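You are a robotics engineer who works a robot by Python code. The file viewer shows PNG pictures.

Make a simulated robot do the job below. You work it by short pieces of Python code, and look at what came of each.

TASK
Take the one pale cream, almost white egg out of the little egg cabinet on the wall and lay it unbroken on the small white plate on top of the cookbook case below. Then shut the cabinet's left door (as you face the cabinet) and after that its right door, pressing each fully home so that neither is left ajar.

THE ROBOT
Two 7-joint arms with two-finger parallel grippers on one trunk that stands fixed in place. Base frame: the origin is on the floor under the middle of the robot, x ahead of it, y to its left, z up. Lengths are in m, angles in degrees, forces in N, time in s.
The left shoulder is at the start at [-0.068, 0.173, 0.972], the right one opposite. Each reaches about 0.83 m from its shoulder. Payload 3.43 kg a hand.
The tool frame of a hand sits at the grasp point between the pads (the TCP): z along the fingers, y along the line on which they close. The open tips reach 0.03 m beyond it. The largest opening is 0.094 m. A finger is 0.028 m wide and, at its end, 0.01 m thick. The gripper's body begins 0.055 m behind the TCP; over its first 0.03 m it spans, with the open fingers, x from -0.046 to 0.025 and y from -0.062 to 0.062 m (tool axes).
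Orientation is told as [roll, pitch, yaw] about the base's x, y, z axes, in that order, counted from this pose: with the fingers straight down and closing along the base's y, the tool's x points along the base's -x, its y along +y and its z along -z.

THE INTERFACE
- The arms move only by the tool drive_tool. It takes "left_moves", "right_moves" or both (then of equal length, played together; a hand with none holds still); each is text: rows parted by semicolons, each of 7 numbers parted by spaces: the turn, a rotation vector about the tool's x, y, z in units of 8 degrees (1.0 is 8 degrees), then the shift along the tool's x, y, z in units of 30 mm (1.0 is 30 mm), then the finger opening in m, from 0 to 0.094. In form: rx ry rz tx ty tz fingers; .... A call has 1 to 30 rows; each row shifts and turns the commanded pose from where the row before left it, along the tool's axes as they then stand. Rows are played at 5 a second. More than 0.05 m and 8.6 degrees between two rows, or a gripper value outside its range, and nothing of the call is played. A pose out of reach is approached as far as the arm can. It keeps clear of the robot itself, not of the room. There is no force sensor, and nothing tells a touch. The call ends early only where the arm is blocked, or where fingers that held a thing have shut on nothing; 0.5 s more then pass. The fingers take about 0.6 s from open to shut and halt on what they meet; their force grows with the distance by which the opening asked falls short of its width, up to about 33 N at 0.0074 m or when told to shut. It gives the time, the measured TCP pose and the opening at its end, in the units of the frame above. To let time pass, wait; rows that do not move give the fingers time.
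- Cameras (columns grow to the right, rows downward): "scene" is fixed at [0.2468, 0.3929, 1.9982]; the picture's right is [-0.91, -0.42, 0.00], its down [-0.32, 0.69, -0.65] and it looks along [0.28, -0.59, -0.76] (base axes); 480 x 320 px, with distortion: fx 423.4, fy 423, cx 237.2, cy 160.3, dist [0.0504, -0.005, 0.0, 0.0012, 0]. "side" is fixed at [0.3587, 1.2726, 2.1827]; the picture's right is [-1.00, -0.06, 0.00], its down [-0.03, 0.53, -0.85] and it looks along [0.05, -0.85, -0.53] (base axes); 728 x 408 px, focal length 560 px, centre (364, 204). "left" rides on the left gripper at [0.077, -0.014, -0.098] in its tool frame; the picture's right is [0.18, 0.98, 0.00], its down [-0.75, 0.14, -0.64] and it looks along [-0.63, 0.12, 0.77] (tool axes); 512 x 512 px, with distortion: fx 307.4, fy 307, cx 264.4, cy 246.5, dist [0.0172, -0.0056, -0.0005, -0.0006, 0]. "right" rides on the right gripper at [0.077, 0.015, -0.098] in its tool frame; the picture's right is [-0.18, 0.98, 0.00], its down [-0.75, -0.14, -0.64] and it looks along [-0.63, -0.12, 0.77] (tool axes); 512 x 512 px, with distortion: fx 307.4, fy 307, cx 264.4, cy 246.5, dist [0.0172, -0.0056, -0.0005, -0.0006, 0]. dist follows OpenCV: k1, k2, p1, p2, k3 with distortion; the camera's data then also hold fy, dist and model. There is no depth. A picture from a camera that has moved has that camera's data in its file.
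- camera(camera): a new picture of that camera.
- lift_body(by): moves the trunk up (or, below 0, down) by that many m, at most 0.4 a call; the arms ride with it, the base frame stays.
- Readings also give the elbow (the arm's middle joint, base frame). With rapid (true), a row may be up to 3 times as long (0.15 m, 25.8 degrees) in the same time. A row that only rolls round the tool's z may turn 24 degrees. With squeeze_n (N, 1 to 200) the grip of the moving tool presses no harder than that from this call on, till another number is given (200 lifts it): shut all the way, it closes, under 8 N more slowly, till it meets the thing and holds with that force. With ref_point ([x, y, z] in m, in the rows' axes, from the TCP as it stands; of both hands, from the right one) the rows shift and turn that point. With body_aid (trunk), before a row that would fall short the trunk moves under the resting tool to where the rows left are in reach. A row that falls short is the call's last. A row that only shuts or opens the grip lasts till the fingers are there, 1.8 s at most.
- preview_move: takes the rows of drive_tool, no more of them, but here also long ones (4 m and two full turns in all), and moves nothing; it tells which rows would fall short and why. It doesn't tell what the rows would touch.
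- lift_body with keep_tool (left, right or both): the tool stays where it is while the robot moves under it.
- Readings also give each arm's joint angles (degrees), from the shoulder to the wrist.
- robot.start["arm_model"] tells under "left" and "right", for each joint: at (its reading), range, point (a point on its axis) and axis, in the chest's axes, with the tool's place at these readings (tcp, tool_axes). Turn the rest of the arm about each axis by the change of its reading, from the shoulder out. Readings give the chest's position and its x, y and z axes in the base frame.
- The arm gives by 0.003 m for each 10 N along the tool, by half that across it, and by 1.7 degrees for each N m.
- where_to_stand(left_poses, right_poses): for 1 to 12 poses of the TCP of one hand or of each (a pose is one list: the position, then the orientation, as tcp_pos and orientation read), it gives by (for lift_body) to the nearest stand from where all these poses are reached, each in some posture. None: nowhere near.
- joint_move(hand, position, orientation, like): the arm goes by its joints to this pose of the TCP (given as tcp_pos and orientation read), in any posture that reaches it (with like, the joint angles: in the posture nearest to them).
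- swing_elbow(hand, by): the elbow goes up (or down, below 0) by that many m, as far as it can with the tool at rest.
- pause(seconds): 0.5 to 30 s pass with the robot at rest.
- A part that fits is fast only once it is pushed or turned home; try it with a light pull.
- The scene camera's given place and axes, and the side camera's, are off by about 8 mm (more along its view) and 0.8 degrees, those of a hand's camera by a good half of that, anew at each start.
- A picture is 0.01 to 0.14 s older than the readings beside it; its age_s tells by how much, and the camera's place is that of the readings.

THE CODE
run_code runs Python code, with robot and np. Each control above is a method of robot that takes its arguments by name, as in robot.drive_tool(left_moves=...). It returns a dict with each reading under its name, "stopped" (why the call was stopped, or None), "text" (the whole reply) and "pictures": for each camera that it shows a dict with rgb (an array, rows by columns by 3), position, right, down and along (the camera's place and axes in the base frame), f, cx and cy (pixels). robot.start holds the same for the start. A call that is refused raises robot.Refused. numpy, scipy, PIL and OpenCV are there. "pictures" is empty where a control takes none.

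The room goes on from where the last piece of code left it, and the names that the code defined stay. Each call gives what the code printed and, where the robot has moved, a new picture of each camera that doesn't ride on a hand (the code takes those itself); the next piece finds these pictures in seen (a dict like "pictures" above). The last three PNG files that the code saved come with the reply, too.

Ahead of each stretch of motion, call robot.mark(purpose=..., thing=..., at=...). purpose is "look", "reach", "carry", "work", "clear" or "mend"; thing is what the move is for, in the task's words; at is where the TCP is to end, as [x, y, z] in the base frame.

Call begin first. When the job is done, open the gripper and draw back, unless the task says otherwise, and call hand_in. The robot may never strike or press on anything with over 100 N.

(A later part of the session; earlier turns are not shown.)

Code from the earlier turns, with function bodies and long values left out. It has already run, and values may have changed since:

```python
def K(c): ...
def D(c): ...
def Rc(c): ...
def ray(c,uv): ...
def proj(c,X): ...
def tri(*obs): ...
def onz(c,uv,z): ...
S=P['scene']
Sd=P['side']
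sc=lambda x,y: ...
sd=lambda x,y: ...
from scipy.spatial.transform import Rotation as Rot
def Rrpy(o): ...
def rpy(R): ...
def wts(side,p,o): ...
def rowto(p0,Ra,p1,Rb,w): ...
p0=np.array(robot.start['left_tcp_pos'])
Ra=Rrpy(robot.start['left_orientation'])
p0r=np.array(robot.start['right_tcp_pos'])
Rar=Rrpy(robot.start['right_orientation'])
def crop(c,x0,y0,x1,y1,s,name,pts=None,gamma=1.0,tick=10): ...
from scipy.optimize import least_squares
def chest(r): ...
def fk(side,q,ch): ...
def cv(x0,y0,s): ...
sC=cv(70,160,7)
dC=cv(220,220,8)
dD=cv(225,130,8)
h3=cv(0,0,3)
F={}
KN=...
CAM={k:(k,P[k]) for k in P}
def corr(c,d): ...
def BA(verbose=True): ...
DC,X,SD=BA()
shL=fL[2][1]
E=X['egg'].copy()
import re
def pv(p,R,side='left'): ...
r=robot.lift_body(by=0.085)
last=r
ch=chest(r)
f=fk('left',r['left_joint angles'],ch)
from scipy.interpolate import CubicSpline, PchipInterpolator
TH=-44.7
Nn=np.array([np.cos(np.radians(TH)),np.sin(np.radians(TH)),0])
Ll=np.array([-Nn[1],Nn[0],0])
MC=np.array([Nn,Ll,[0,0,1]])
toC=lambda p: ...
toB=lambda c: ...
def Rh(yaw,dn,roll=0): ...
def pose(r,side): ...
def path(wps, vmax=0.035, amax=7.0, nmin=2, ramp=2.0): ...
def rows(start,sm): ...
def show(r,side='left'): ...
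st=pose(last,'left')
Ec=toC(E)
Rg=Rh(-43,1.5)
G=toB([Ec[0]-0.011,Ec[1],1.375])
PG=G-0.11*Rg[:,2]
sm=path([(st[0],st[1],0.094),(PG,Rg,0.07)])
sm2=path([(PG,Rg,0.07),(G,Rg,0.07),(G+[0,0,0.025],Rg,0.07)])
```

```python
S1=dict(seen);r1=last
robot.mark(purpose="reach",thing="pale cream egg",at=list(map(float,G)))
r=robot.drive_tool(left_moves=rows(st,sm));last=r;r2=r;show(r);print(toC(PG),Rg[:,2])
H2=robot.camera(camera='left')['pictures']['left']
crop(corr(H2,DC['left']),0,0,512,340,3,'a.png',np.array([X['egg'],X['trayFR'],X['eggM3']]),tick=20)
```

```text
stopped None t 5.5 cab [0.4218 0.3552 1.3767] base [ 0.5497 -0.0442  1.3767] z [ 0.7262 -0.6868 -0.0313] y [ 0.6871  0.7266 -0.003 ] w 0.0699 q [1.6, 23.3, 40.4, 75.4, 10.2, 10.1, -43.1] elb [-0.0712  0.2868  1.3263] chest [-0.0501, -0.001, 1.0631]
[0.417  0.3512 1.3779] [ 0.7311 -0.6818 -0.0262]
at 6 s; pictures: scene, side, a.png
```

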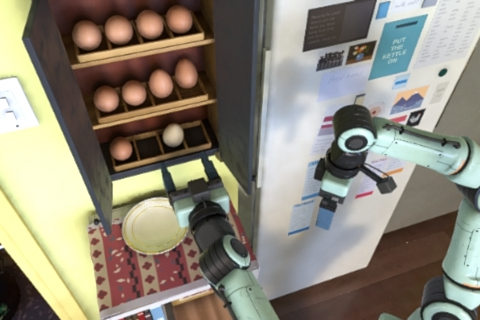

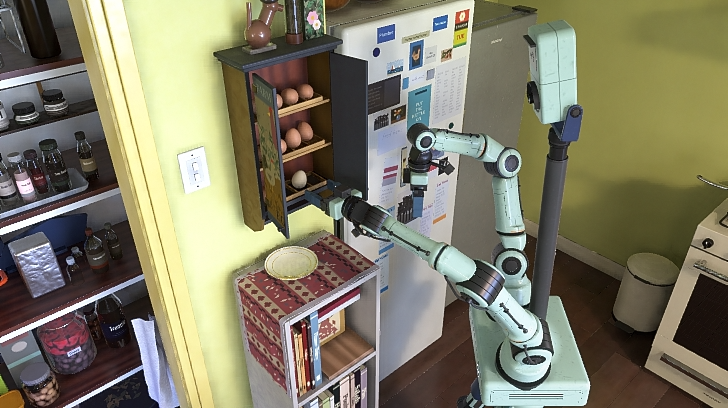

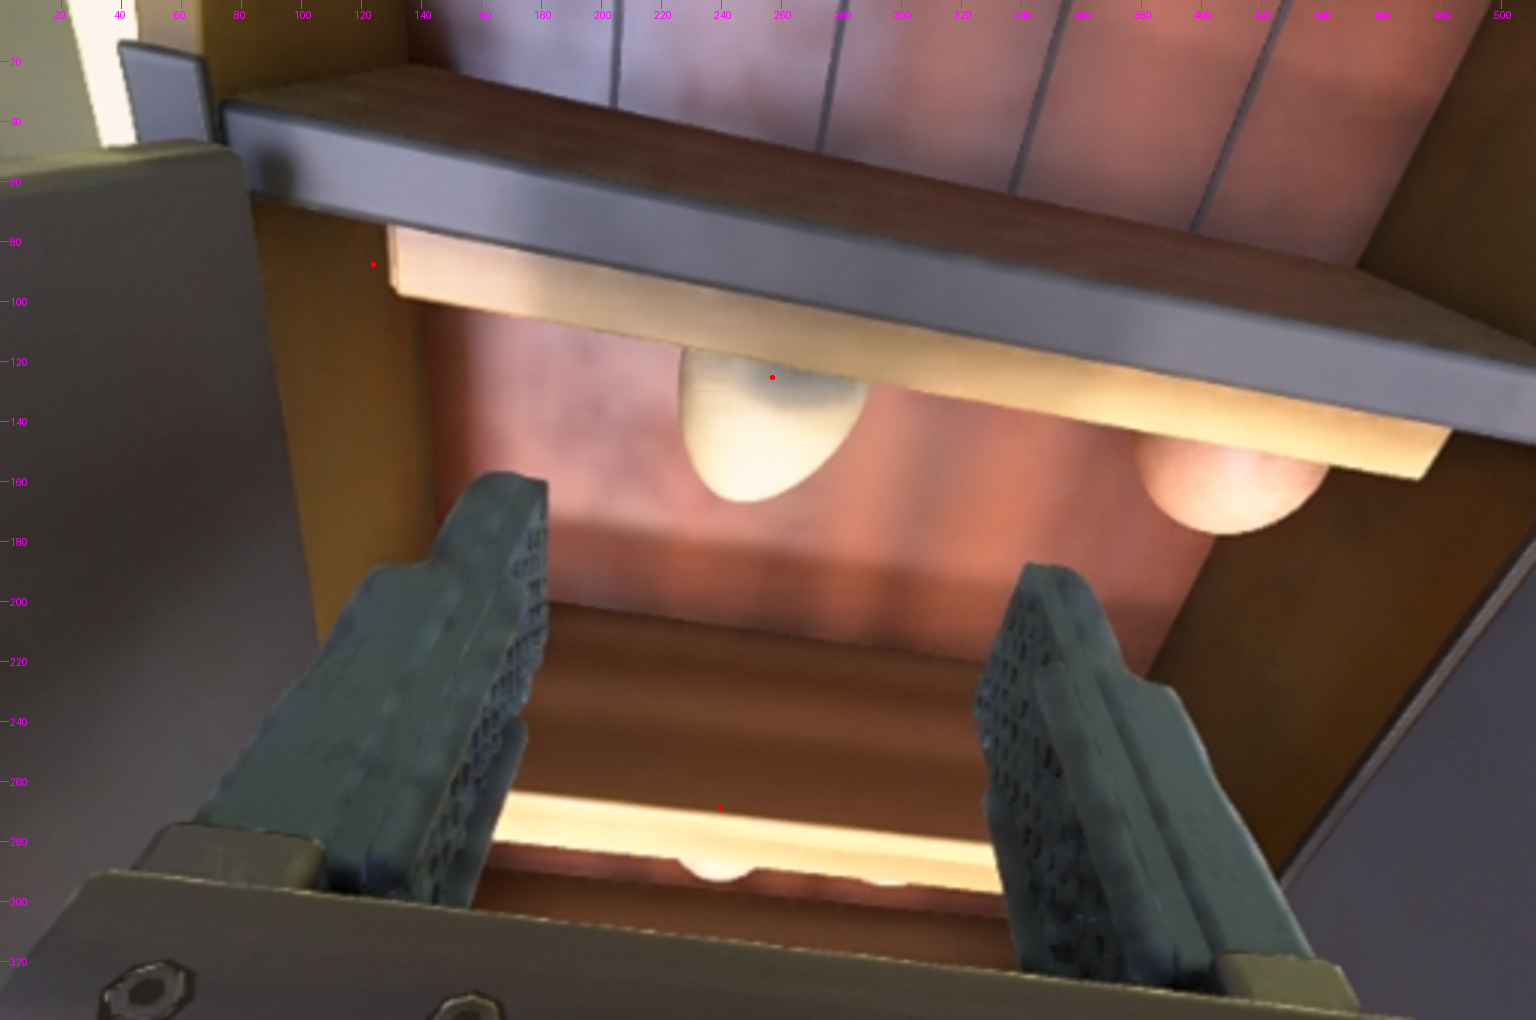

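```python
S2=dict(seen)
p2,R2=pose(r2,'left')
tp=np.array([p2+R2@[sx*0.014,sy*y,0.03] for sx in(-1,1) for sy in(-1,1) for y in(0.035,0.045)])
crop(corr(S2['scene'],DC['scene']),95,95,255,225,9,'a.png',tp,gamma=0.7)
crop(corr(S2['side'],DC['side']),250,135,375,245,11,'b.png',tp,gamma=0.7)
```

```text
at 6 s; pictures: a.png, b.png
```

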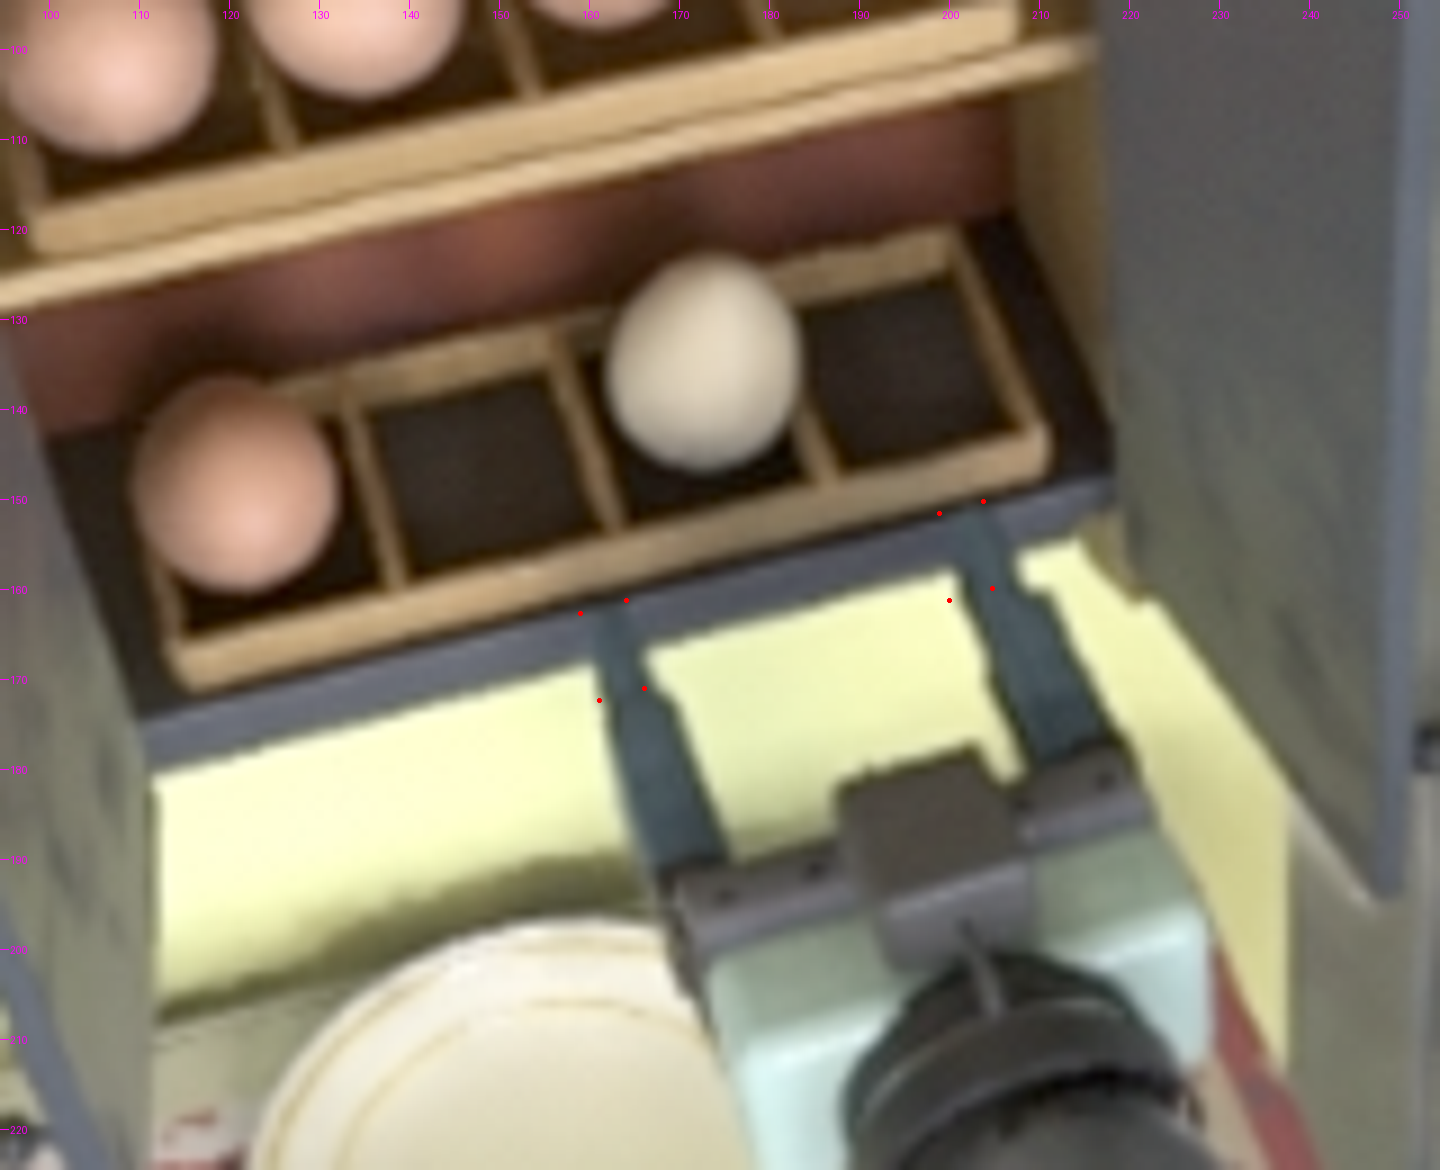

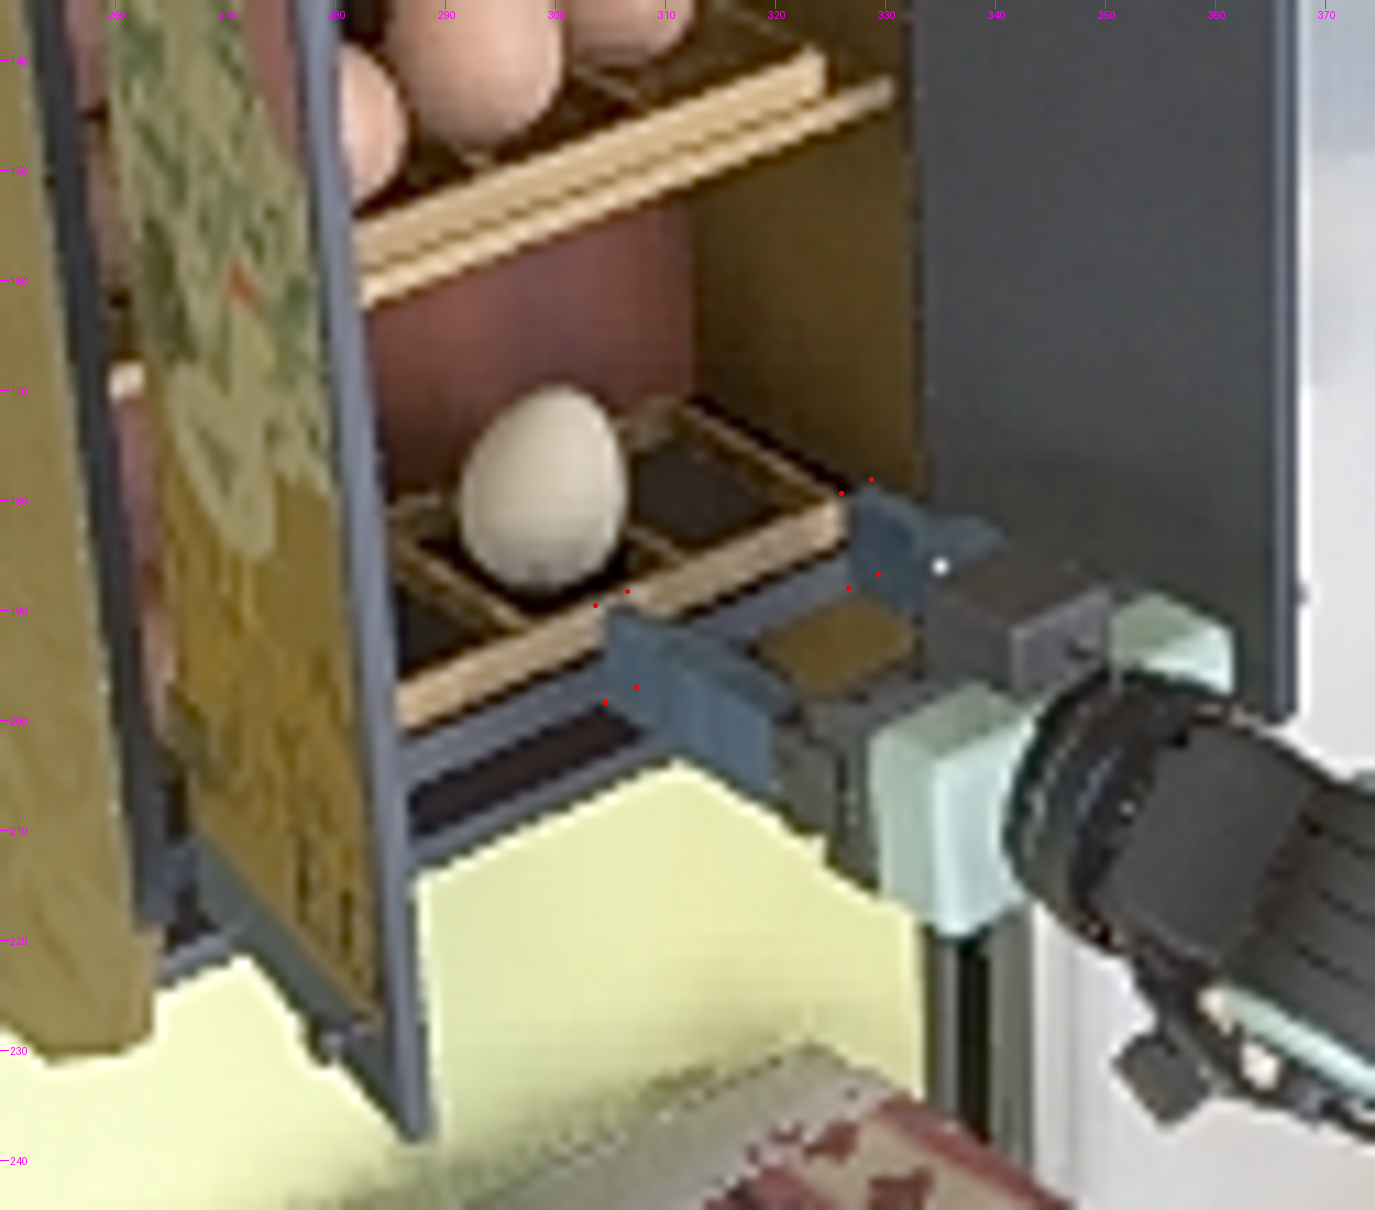

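```python
sE=cv(95,95,9);dF=cv(250,135,11)
CAM['h2']=('left',H2)
KN+=[('scene',p2+R2@[-0.014,0.04,0.03],sE(604,609),1.),('scene',p2+R2@[-0.014,-0.04,0.03],sE(964,512),1.),
     ('side',p2+R2@[-0.014,0.04,0.03],dF(618,607),.8),('side',p2+R2@[-0.014,-0.04,0.03],dF(860,488),.8)]
F['trayFR']={'scene':sE(1048,424),'side':dF(843,499),'h2':h3(396,295)}
F['trayFL']={'scene':sE(166,651),'h2':h3(1420,480)}
F['floorRtop']={'scene':sE(1118,468),'h2':h3(250,196)}
F['shelfR']={'scene':sE(1092,48),'side':dF(893,87)}
DC,X,SD=BA()
for n in('egg','trayFR','trayFL','floorRtop','shelfR','Ltip','Rtip','Lknob','Ltop','c_5'):print(n,toC(X[n]),SD[n])
cS=corr(S,DC['scene']);cD=corr(Sd,DC['side']);cH=corr(H2,DC['left'])
sil=[(cS,[sE(*q) for q in[(712,253),(755,267),(787,308),(801,360),(790,418),(750,458),(702,470),(650,455),(615,415),(606,368),(622,313),(662,270)]]),
     (cD,[dF(*q) for q in[(558,384),(597,402),(620,445),(627,495),(615,548),(580,585),(538,595),(495,581),(467,545),(461,502),(478,450),(512,405)]]),
     (cH,[h3(*q) for q in[(682,352),(679,392),(683,435),(697,473),(718,495),(745,502),(780,494),(815,470),(847,433),(868,388)]])]
def eggpts(x,n=60,m=60):
    t=np.linspace(0,np.pi,n)[:,None];ph=np.linspace(0,2*np.pi,m)[None]
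    z=x[5]*np.cos(t)+0*ph;rr=x[6]*np.sin(t)*(1-x[7]*np.cos(t))
    Q=np.stack([rr*np.cos(ph),rr*np.sin(ph),z],-1).reshape(-1,3)
    return toB(Rot.from_rotvec([x[3],x[4],0]).apply(Q)+x[:3])
from scipy.spatial import ConvexHull
def er(x):
    Q=eggpts(x);o=[]
    for c,uv in sil:
        eq=ConvexHull(proj(c,Q)).equations;o+=list((np.array(uv)@eq[:,:2].T+eq[:,2]).max(1))
    return np.array(o)
s=least_squares(er,[*toC(X['egg']),0.2,0.05,0.028,0.021,0.1],x_scale=[.001]*3+[.1,.1,.001,.001,.05]);EG=s.x
print(EG,np.sqrt(np.mean(s.fun**2)),'axis',Rot.from_rotvec([EG[3],EG[4],0]).apply([0,0,1]))
Q=toC(eggpts(EG));print(Q.min(0),Q.max(0),Q[Q[:,1].argmin()],Q[Q[:,1].argmax()])
print('back wall',toC(onz(cS,sE(1012,215),X['floorRtop'][2])),toC(onz(cS,sE(45,437),X['floorRtop'][2])),'floor FL',toC(onz(cS,sE(140,722),X['floorRtop'][2])))
def circ(obs,x0):
    def f(x):
        a=np.linspace(0,2*np.pi,200);Q=np.c_[x[0]+x[3]*np.cos(a),x[1]+x[3]*np.sin(a),x[2]+0*a];o=[]
        for c,uv in obs:
            eq=ConvexHull(proj(c,Q)).equations;o+=list((np.array(uv)@eq[:,:2].T+eq[:,2]).max(1))
        return np.array(o)
    s=least_squares(f,x0,x_scale=.001);return s.x,np.sqrt(np.mean(s.fun**2))
rimo=[(cS,[sC(*q) for q in[(625,257),(740,285),(810,350),(835,430),(810,530),(720,620),(580,664),(450,635),(380,565),(363,490),(395,385),(490,293)]]),(cD,[dC(*q) for q in[(585,207),(700,227),(765,275),(785,330),(750,405),(660,461),(550,480),(440,460),(375,412),(357,360),(390,285),(480,224)]])]
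inno=[(cS,[sC(*q) for q in[(620,323),(715,348),(772,440),(735,540),(673,588),(580,608),(480,580),(436,490),(465,402),(540,340)]]),(cD,[dC(*q) for q in[(580,259),(680,275),(732,335),(419,375),(445,312),(500,274)]])]
for o in(rimo,inno):
    x,e=circ(o,[0.654,-0.035,1.125,0.07]);print(x,toC(x[:3]),e)
```

```text
rms 0.36216818988707433 max 1.9359552973937184 th -44.919103692604494 [0.6306 1.1148]
scene [ 0.6305 -0.1716 -0.3897] [ 0.0078 -0.0053 -0.0013]
side [-0.4504 -0.0468  0.2374] [-0.0034 -0.0026 -0.0011]
left [ 0.1877 -0.0565 -0.0577] [0.0029 0.0003 0.0041]
right [-0.1002  0.1632 -0.0184] [ 0.0033 -0.     -0.0044]
egg [0.5387 0.3549 1.3684] [0.002  0.0033 0.0033]
trayFR [0.5036 0.2845 1.3555] [0.001  0.0015 0.0008]
trayFL [0.5053 0.4876 1.3545] [0.0016 0.0009 0.0009]
floorRtop [0.4961 0.2664 1.3428] [0.0009 0.0016 0.0008]
shelfR [0.4921 0.2704 1.4765] [0.0019 0.004  0.0033]
Ltip [0.3636 0.5231 1.3327] [0.0017 0.0021 0.0028]
Rtip [0.3611 0.2507 1.3335] [0.0014 0.0032 0.0035]
Lknob [0.3826 0.536  1.3577] [0.0018 0.0021 0.0028]
Ltop [0.365  0.5212 1.7377] [0.0022 0.0025 0.0022]
c_5 [0.4344 0.3738 1.1147] [0.0015 0.0022 0.0024]
[ 0.5397  0.3543  1.3682  0.2128 -0.0458  0.0294  0.021   0.1462] 0.33164009967776215 axis [-0.0454 -0.2111  0.9764]
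[0.5188 0.3336 1.339 ] [0.5611 0.3766 1.3972] [0.5391 0.3336 1.3693] [0.5396 0.3766 1.3613]
back wall [0.5894 0.2652 1.3428] [0.5931 0.5049 1.3428] floor FL [0.4968 0.4975 1.3428]
[ 0.6591 -0.0388  1.1317  0.081 ] [0.4958 0.4361 1.1317] 0.29355580560744254
[ 0.6584 -0.0387  1.1256  0.058 ] [0.4953 0.4356 1.1256] 0.20391101400968495
at 6 s; pictures: none, as the robot has not moved
```

```python
st=pose(last,'left');Rg=st[1]
G=toB([0.5267,0.3547,1.3728])
robot.mark(purpose="reach",thing="pale cream egg",at=list(map(float,G)))
sm=path([(st[0],st[1],0.07),(G,Rg,0.07)],vmax=0.02);print(len(sm))
r=robot.drive_tool(left_moves=rows(st,sm));last=r;r3=r;show(r)
H3=robot.camera(camera='left')['pictures']['left']
p3,R3=pose(r,'left')
tp=np.array([p3+R3@[sx*0.014,sy*y,0.03] for sx in(-1,1) for sy in(-1,1) for y in(0.035,0.045)])
crop(corr(H3,DC['left']),0,0,512,340,3,'a.png',np.array([X['egg'],X['trayFR'],X['trayFL']]),tick=20)
a=robot.camera(camera='scene')['pictures']['scene'];b=robot.camera(camera='side')['pictures']['side']
crop(corr(a,DC['scene']),95,85,255,205,8,'b.png',tp,gamma=0.7)
crop(corr(b,DC['side']),250,135,375,235,10,'c.png',tp,gamma=0.7)
```

```text
8
stopped None t 7.6 cab [0.5277 0.3527 1.3744] base [ 0.6232 -0.1205  1.3744] z [ 0.7286 -0.6842 -0.0313] y [ 0.6845  0.729  -0.0025] w 0.0699 q [-21.3, 44.5, 22.1, 40.4, 2.1, 20.6, -35.2] elb [0.0526 0.2632 1.2792] chest [-0.05, -0.001, 1.0631]
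at 8 s; pictures: scene, side, a.png, b.png, c.png
```

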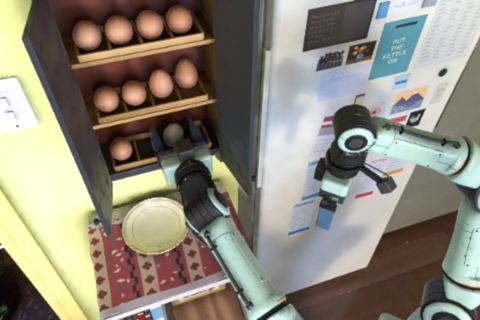

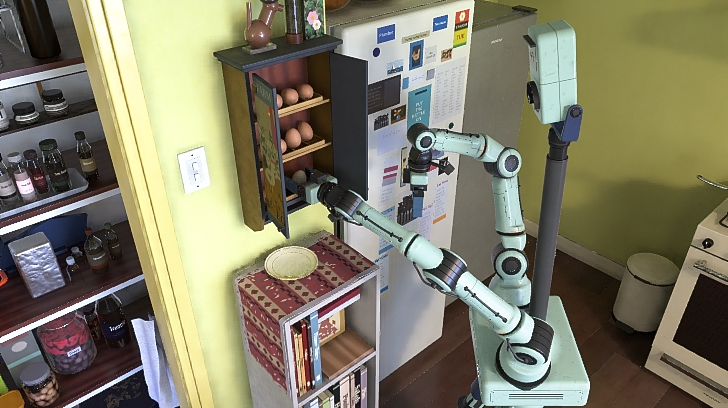

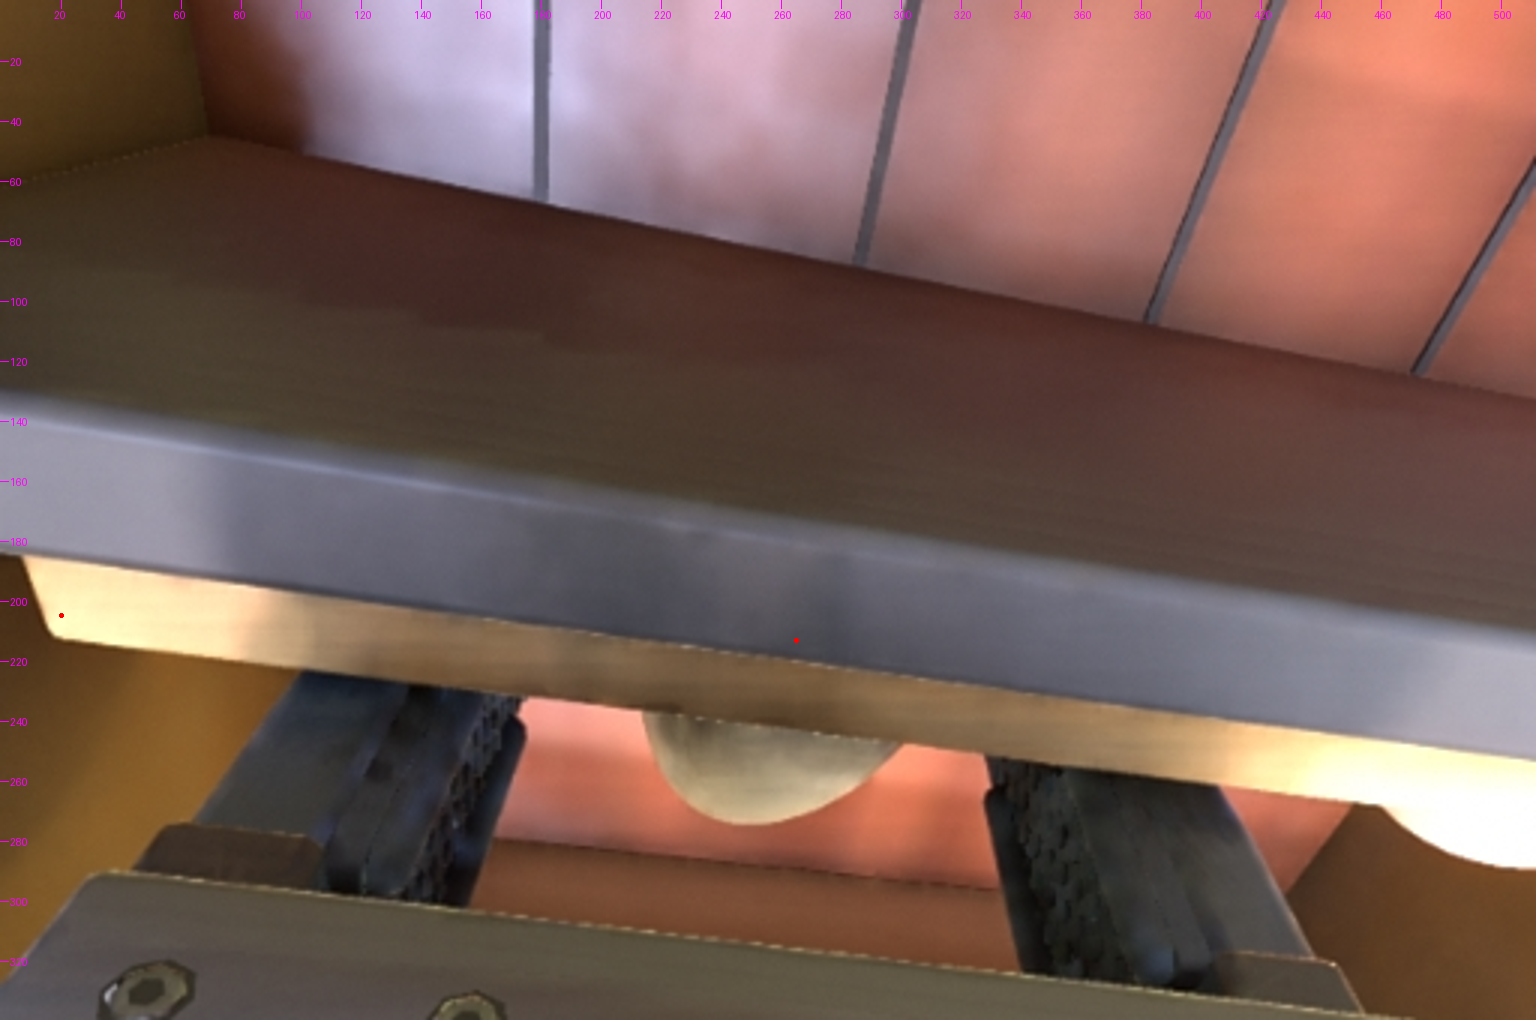

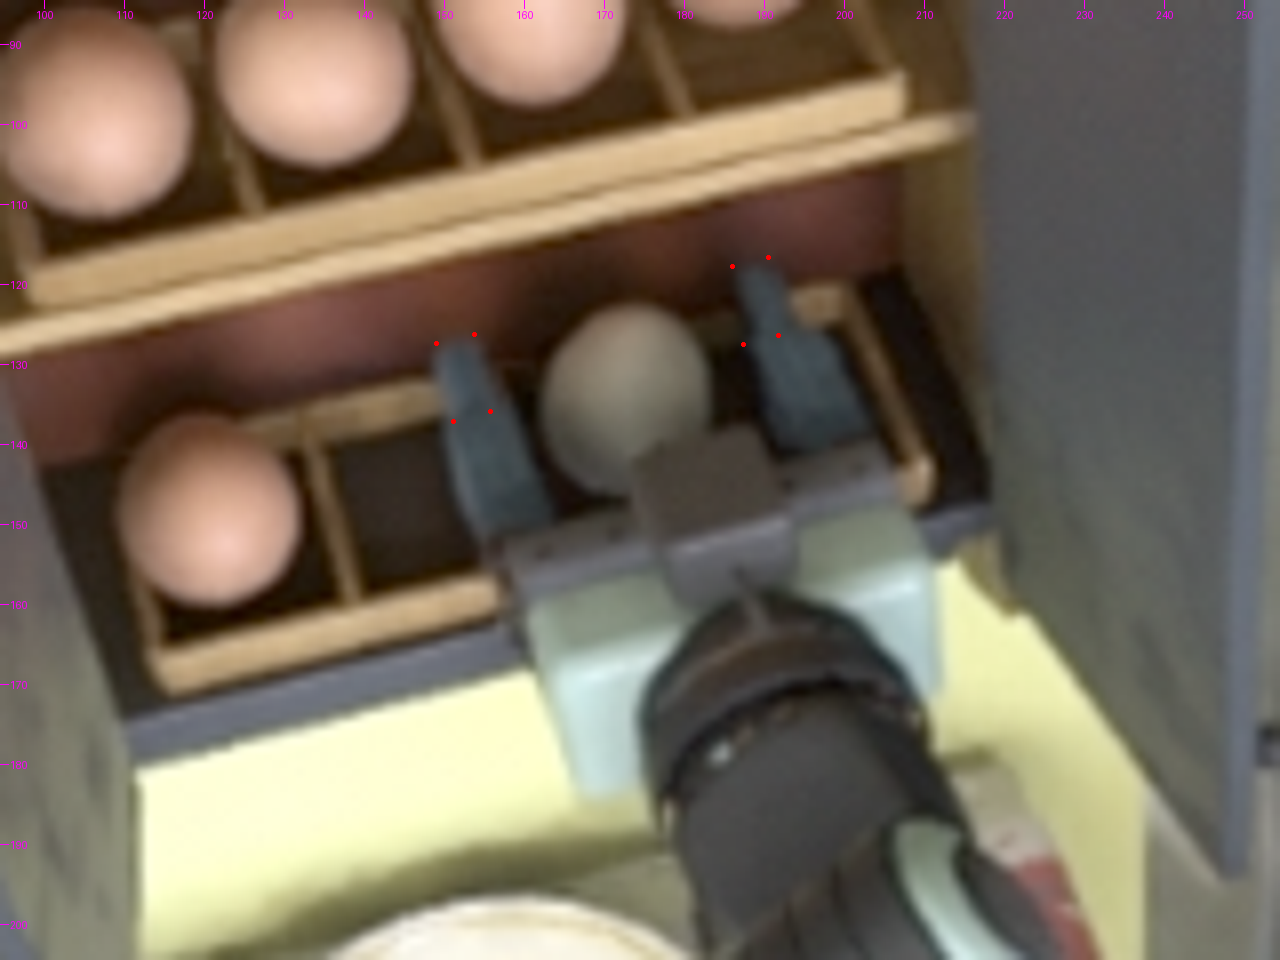

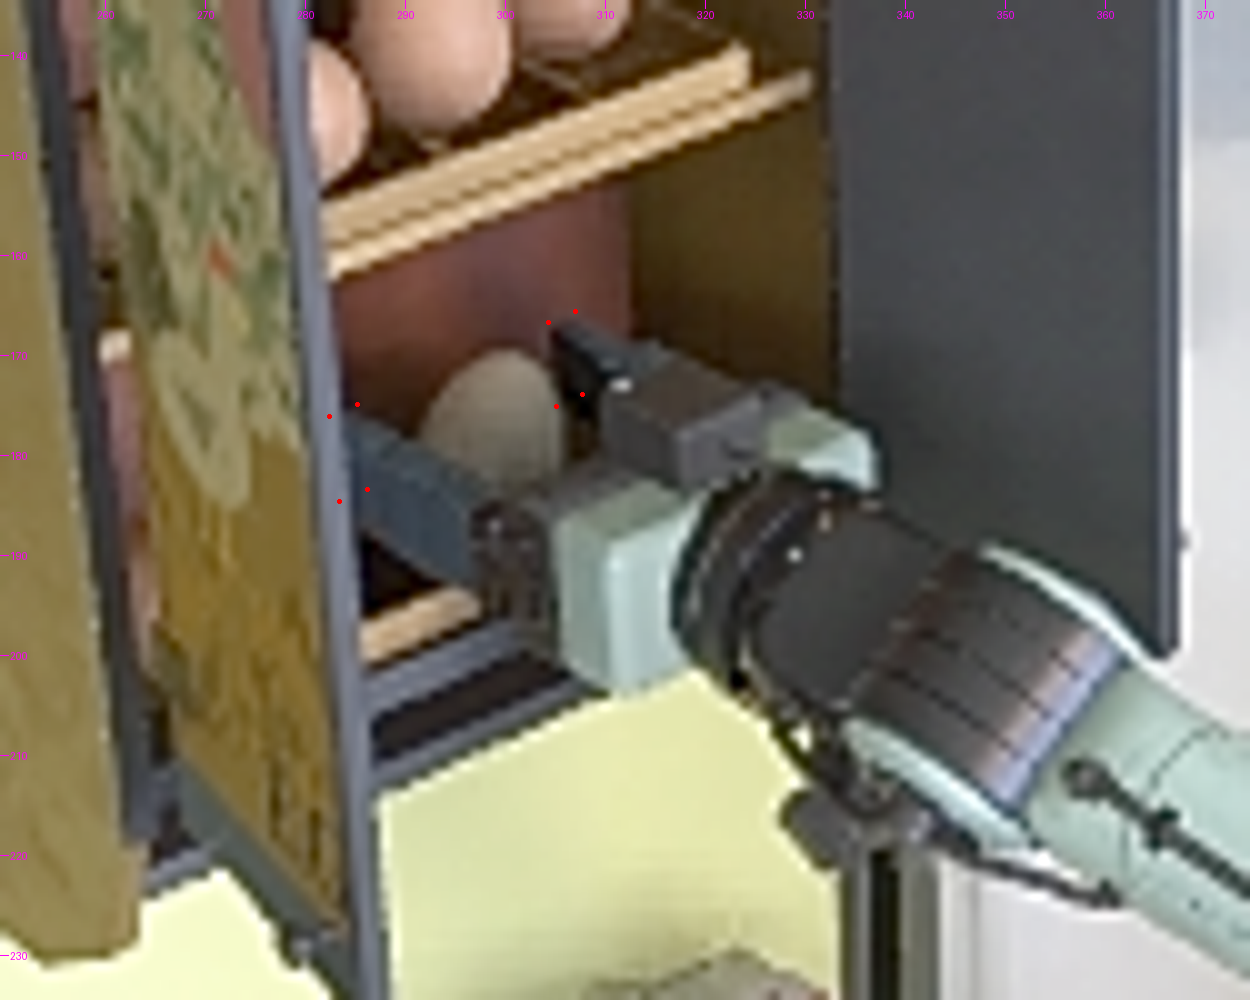

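```python
r=robot.drive_tool(left_moves="0 0 0 0 0 0 0",squeeze_n=6);last=r;r4=r;show(r)
def looks(side='left',sbox=(95,85,255,205),dbox=(250,135,375,235),ss=8,ds=10,pts=None):
    h=robot.camera(camera=side)['pictures'][side];a=robot.camera(camera='scene')['pictures']['scene'];b=robot.camera(camera='side')['pictures']['side']
    crop(corr(h,DC[side]),0,0,512,340,3,'a.png',pts,tick=20)
    crop(corr(a,DC['scene']),*sbox,ss,'b.png',pts,gamma=0.7)
    crop(corr(b,DC['side']),*dbox,ds,'c.png',pts,gamma=0.7)
    return h,a,b
V4=looks()
```

```text
stopped None t 9.7 cab [0.527  0.3541 1.3736] base [ 0.6236 -0.119   1.3736] z [ 0.7299 -0.6829 -0.0294] y [0.6833 0.7301 0.0036] w 0.0425 q [-21.1, 44.4, 22.2, 40.6, 2.0, 20.3, -35.5] elb [0.0516 0.2614 1.2741] chest [-0.0499, -0.0007, 1.0631]
at 10 s; pictures: scene, side, a.png, b.png, c.png
```

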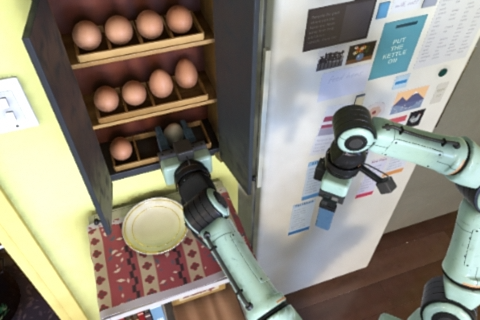

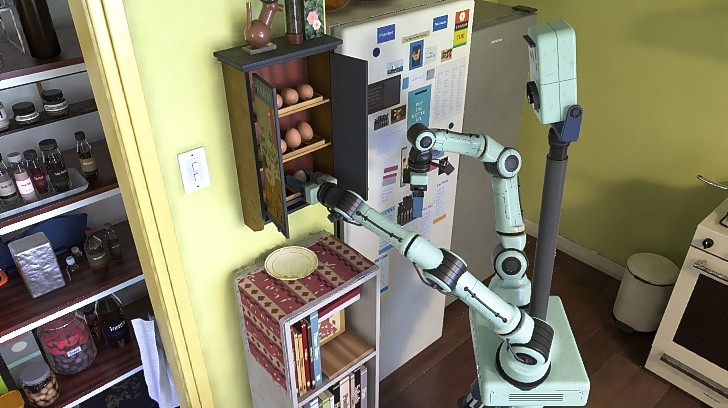

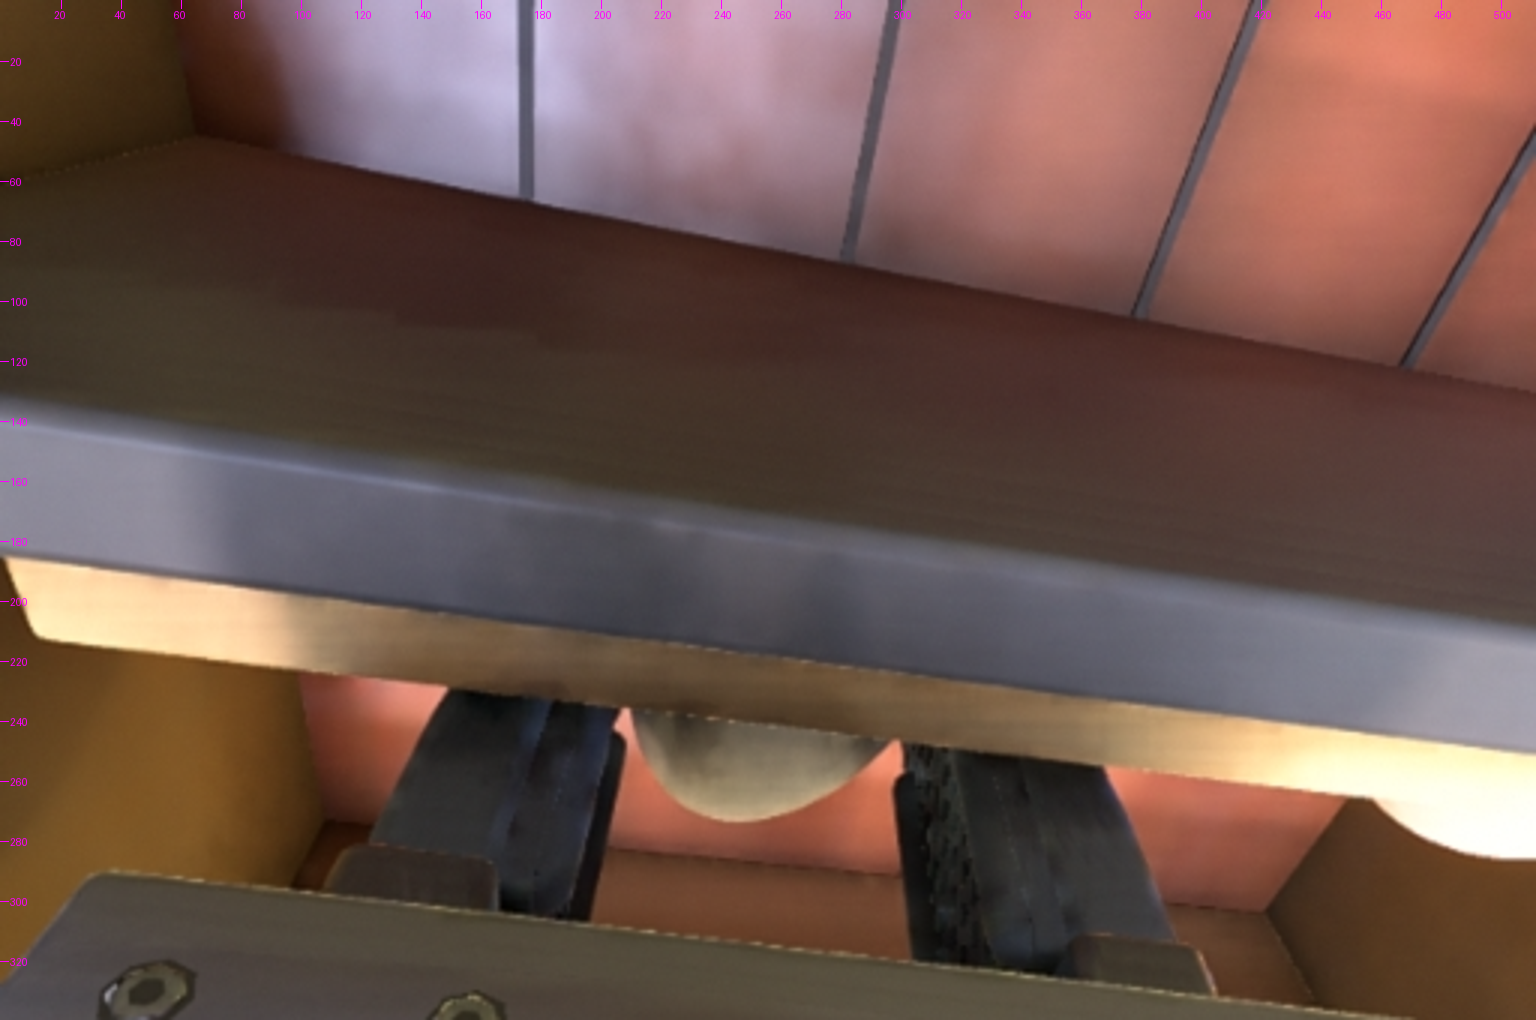

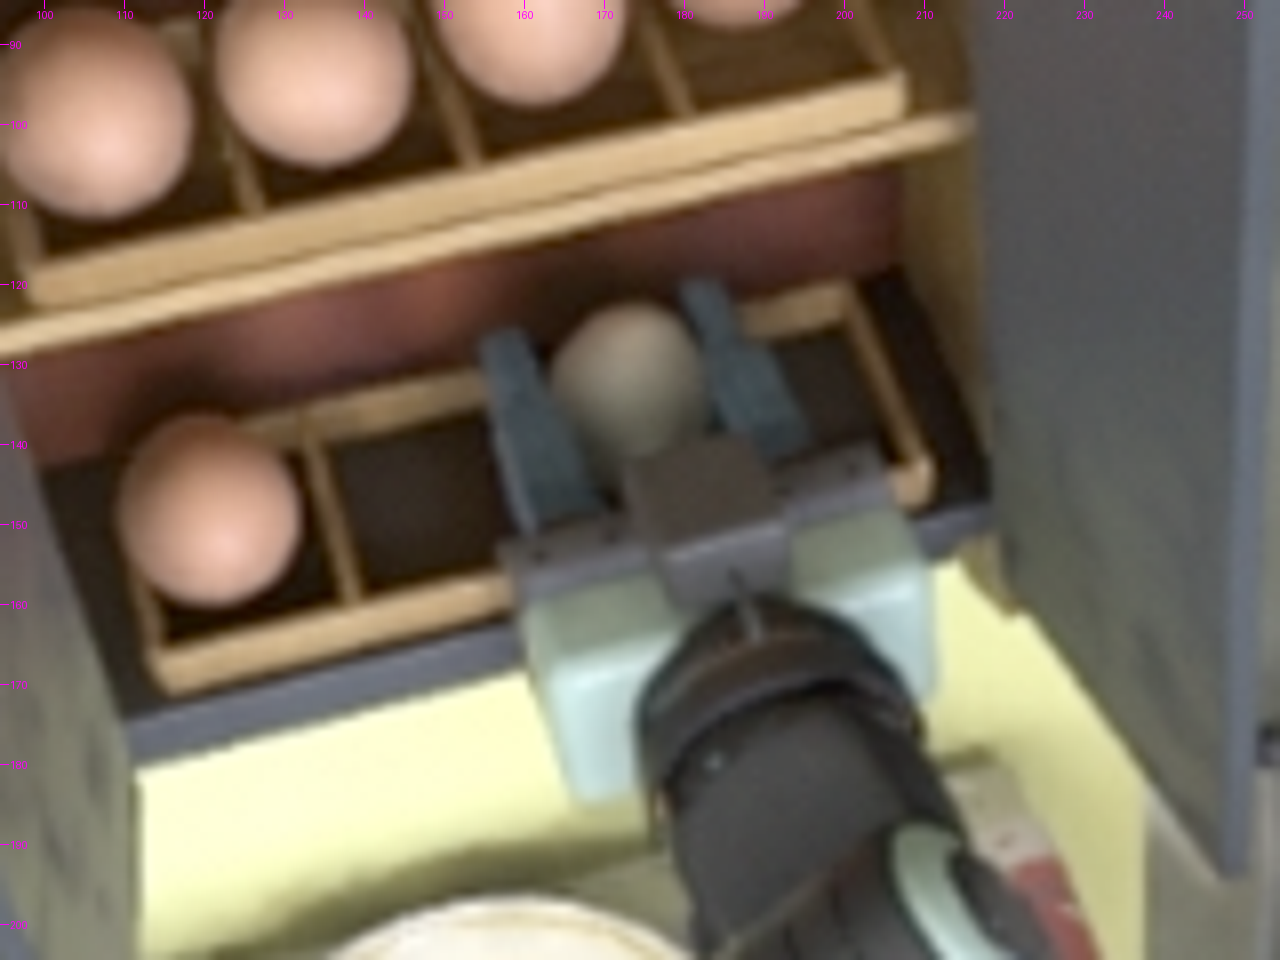

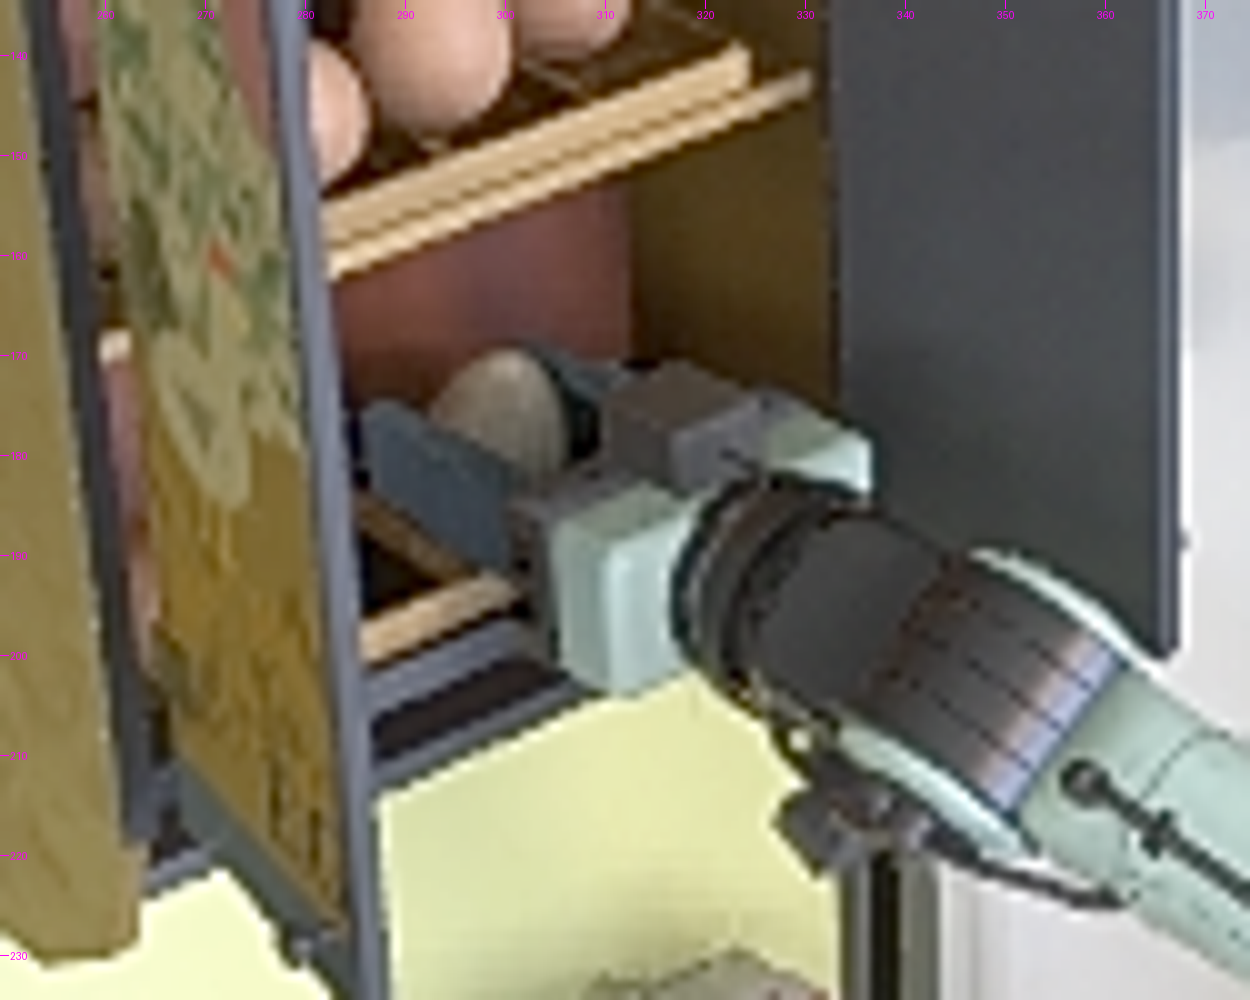

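```python
def onv(c,uv,v,ax=1):
    o,d=ray(c,uv);o=toC(o);d=toC(d);return o+d*(v-o[ax])/d[ax]
print('low shelf R',onv(cD,dD(775,540),0.266),'side R bottom',onv(cD,dD(790,558),0.266),onv(cD,dD(858,545),0.266))
print('side L',[onv(cD,dD(*q),0.517) for q in[(155,750),(238,812),(310,795),(312,715)]])
st=pose(last,'left');pc=toC(st[0])
eggT=st[1].T@(toB(EG[:3])-st[0]+[0,0,0.001]);QT=(eggpts(EG)-st[0]+[0,0,0.001])@st[1];print('egg in tool',eggT)
Rp=Rh(-24,47)
PL=np.array([0.6587,-0.0388,1.120]);hd=Rp[:,2]*[1,1,0];hd/=np.linalg.norm(hd)
Pp=PL-0.014*hd-Rp@eggT;Pp[2]=PL[2]-(QT@Rp.T)[:,2].min();print('place',Pp,toC(Pp))
PH=Pp+[0,0,0.016]-0.003*hd
wps=[(st[0],st[1],0),(toB(pc+[-0.002,0,0.02]),st[1],0),(toB(pc+[-0.025,0,0.029]),st[1],0),(toB([0.45,0.358,1.399]),Rh(-42,3),0),(toB([0.42,0.375,1.34]),Rh(-37,14),0),(toB([0.44,0.405,1.24]),Rh(-28,36),0),(PH,Rp,0)]
sm=path(wps,vmax=0.02,amax=5,ramp=3);print(len(sm))
shL=fk('left',last['left_joint angles'],chest(last))[2][1]
for p,R,w in sm:
    Qc=toC(QT@R.T+p);W=p-0.205*R[:,2]
    print(toC(p),'egg umin/umax/zmin',Qc[:,0].min().round(3),Qc[:,0].max().round(3),Qc[:,2].min().round(3),'wrist',toC(W),np.linalg.norm(W-shL).round(3))
print(robot.preview_move(left_moves=rows(st,sm+[(Pp,Rp,0)]))['text'])
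```

```text
low shelf R [0.5538 0.266  1.2628] side R bottom [0.5447 0.266  1.2587] [0.5017 0.266  1.2845]
side L [array([0.602 , 0.517 , 1.2558]), array([0.5463, 0.517 , 1.2572]), array([0.4939, 0.517 , 1.2919]), array([0.4859, 0.517 , 1.3293])]
egg in tool [ 0.004  -0.0001  0.0129]
place [ 0.6406 -0.0306  1.1589] [0.4768 0.4288 1.1589]
21
[0.5269 0.3541 1.3785] egg umin/umax/zmin 0.519 0.561 1.345 wrist [0.322  0.3483 1.3845] 0.61
[0.5261 0.3541 1.3883] egg umin/umax/zmin 0.518 0.56 1.355 wrist [0.3212 0.3483 1.3943] 0.614
[0.5177 0.354  1.3991] egg umin/umax/zmin 0.51 0.552 1.365 wrist [0.3129 0.3482 1.4051] 0.614
[0.4986 0.3541 1.4026] egg umin/umax/zmin 0.49 0.533 1.369 wrist [0.2937 0.3484 1.4086] 0.602
[0.4789 0.3544 1.4019] egg umin/umax/zmin 0.471 0.513 1.368 wrist [0.2742 0.3478 1.4089] 0.588
[0.4594 0.3556 1.4004] egg umin/umax/zmin 0.451 0.493 1.367 wrist [0.2548 0.3474 1.4094] 0.575
[0.4424 0.3616 1.3942] egg umin/umax/zmin 0.434 0.476 1.36 wrist [0.2382 0.3499 1.4086] 0.565
[0.432  0.3672 1.3786] egg umin/umax/zmin 0.423 0.465 1.344 wrist [0.2291 0.3509 1.4032] 0.556
[0.4248 0.3716 1.3609] egg umin/umax/zmin 0.415 0.458 1.326 wrist [0.224  0.3505 1.3967] 0.548
[0.4202 0.3748 1.3421] egg umin/umax/zmin 0.41 0.452 1.306 wrist [0.2227 0.3487 1.3903] 0.543
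[0.4197 0.3778 1.3228] egg umin/umax/zmin 0.408 0.451 1.286 wrist [0.2269 0.3464 1.3849] 0.541
[0.422  0.3828 1.3039] egg umin/umax/zmin 0.409 0.453 1.267 wrist [0.2353 0.3465 1.3804] 0.544
[0.426  0.3888 1.2857] egg umin/umax/zmin 0.412 0.457 1.248 wrist [0.2465 0.3482 1.376 ] 0.55
[0.431  0.3952 1.2678] egg umin/umax/zmin 0.416 0.462 1.23 wrist [0.2594 0.3511 1.371 ] 0.558
[0.4367 0.4016 1.2501] egg umin/umax/zmin 0.42 0.467 1.212 wrist [0.2732 0.3549 1.3648] 0.566
[0.4427 0.4075 1.2324] egg umin/umax/zmin 0.425 0.473 1.194 wrist [0.2872 0.3592 1.357 ] 0.574
[0.4502 0.4133 1.2152] egg umin/umax/zmin 0.431 0.48 1.176 wrist [0.3023 0.364  1.3484] 0.583
[0.459  0.4191 1.1987] egg umin/umax/zmin 0.439 0.489 1.16 wrist [0.3184 0.3693 1.3393] 0.593
[0.4663 0.4234 1.1866] egg umin/umax/zmin 0.446 0.496 1.148 wrist [0.3308 0.3737 1.3322] 0.601
[0.4714 0.4263 1.1788] egg umin/umax/zmin 0.451 0.501 1.14 wrist [0.3391 0.3768 1.3273] 0.607
[0.474  0.4278 1.1749] egg umin/umax/zmin 0.453 0.504 1.136 wrist [0.3432 0.3784 1.3248] 0.61
every row is in reach
at 10 s; pictures: scene, side
```

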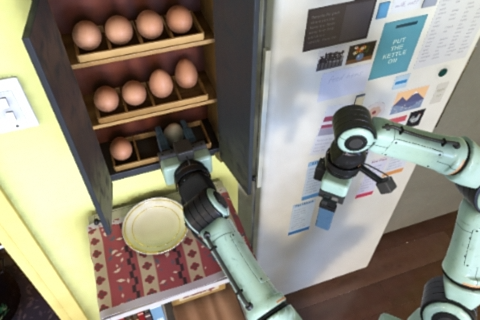

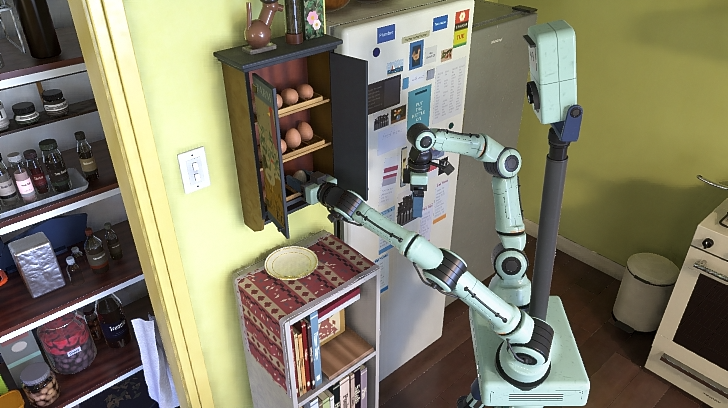

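```python
robot.mark(purpose="carry",thing="pale cream egg to the small white plate",at=list(map(float,Pp)))
r=robot.drive_tool(left_moves=rows(st,sm));last=r;r5=r;show(r);print(toC(PH))
V5=looks(sbox=(100,170,250,290),dbox=(250,200,375,300))
```

```text
stopped None t 14.3 cab [0.4733 0.4267 1.1756] base [ 0.6366 -0.0296  1.1756] z [ 0.624  -0.2815 -0.729 ] y [ 0.4063  0.9137 -0.0051] w 0.0425 q [-27.6, 48.6, -7.0, 39.9, -12.0, 52.6, -3.6] elb [0.0751 0.2518 1.263 ] chest [-0.0498, -0.001, 1.0631]
[0.474  0.4278 1.1749]
at 14 s; pictures: scene, side, a.png, b.png, c.png
```

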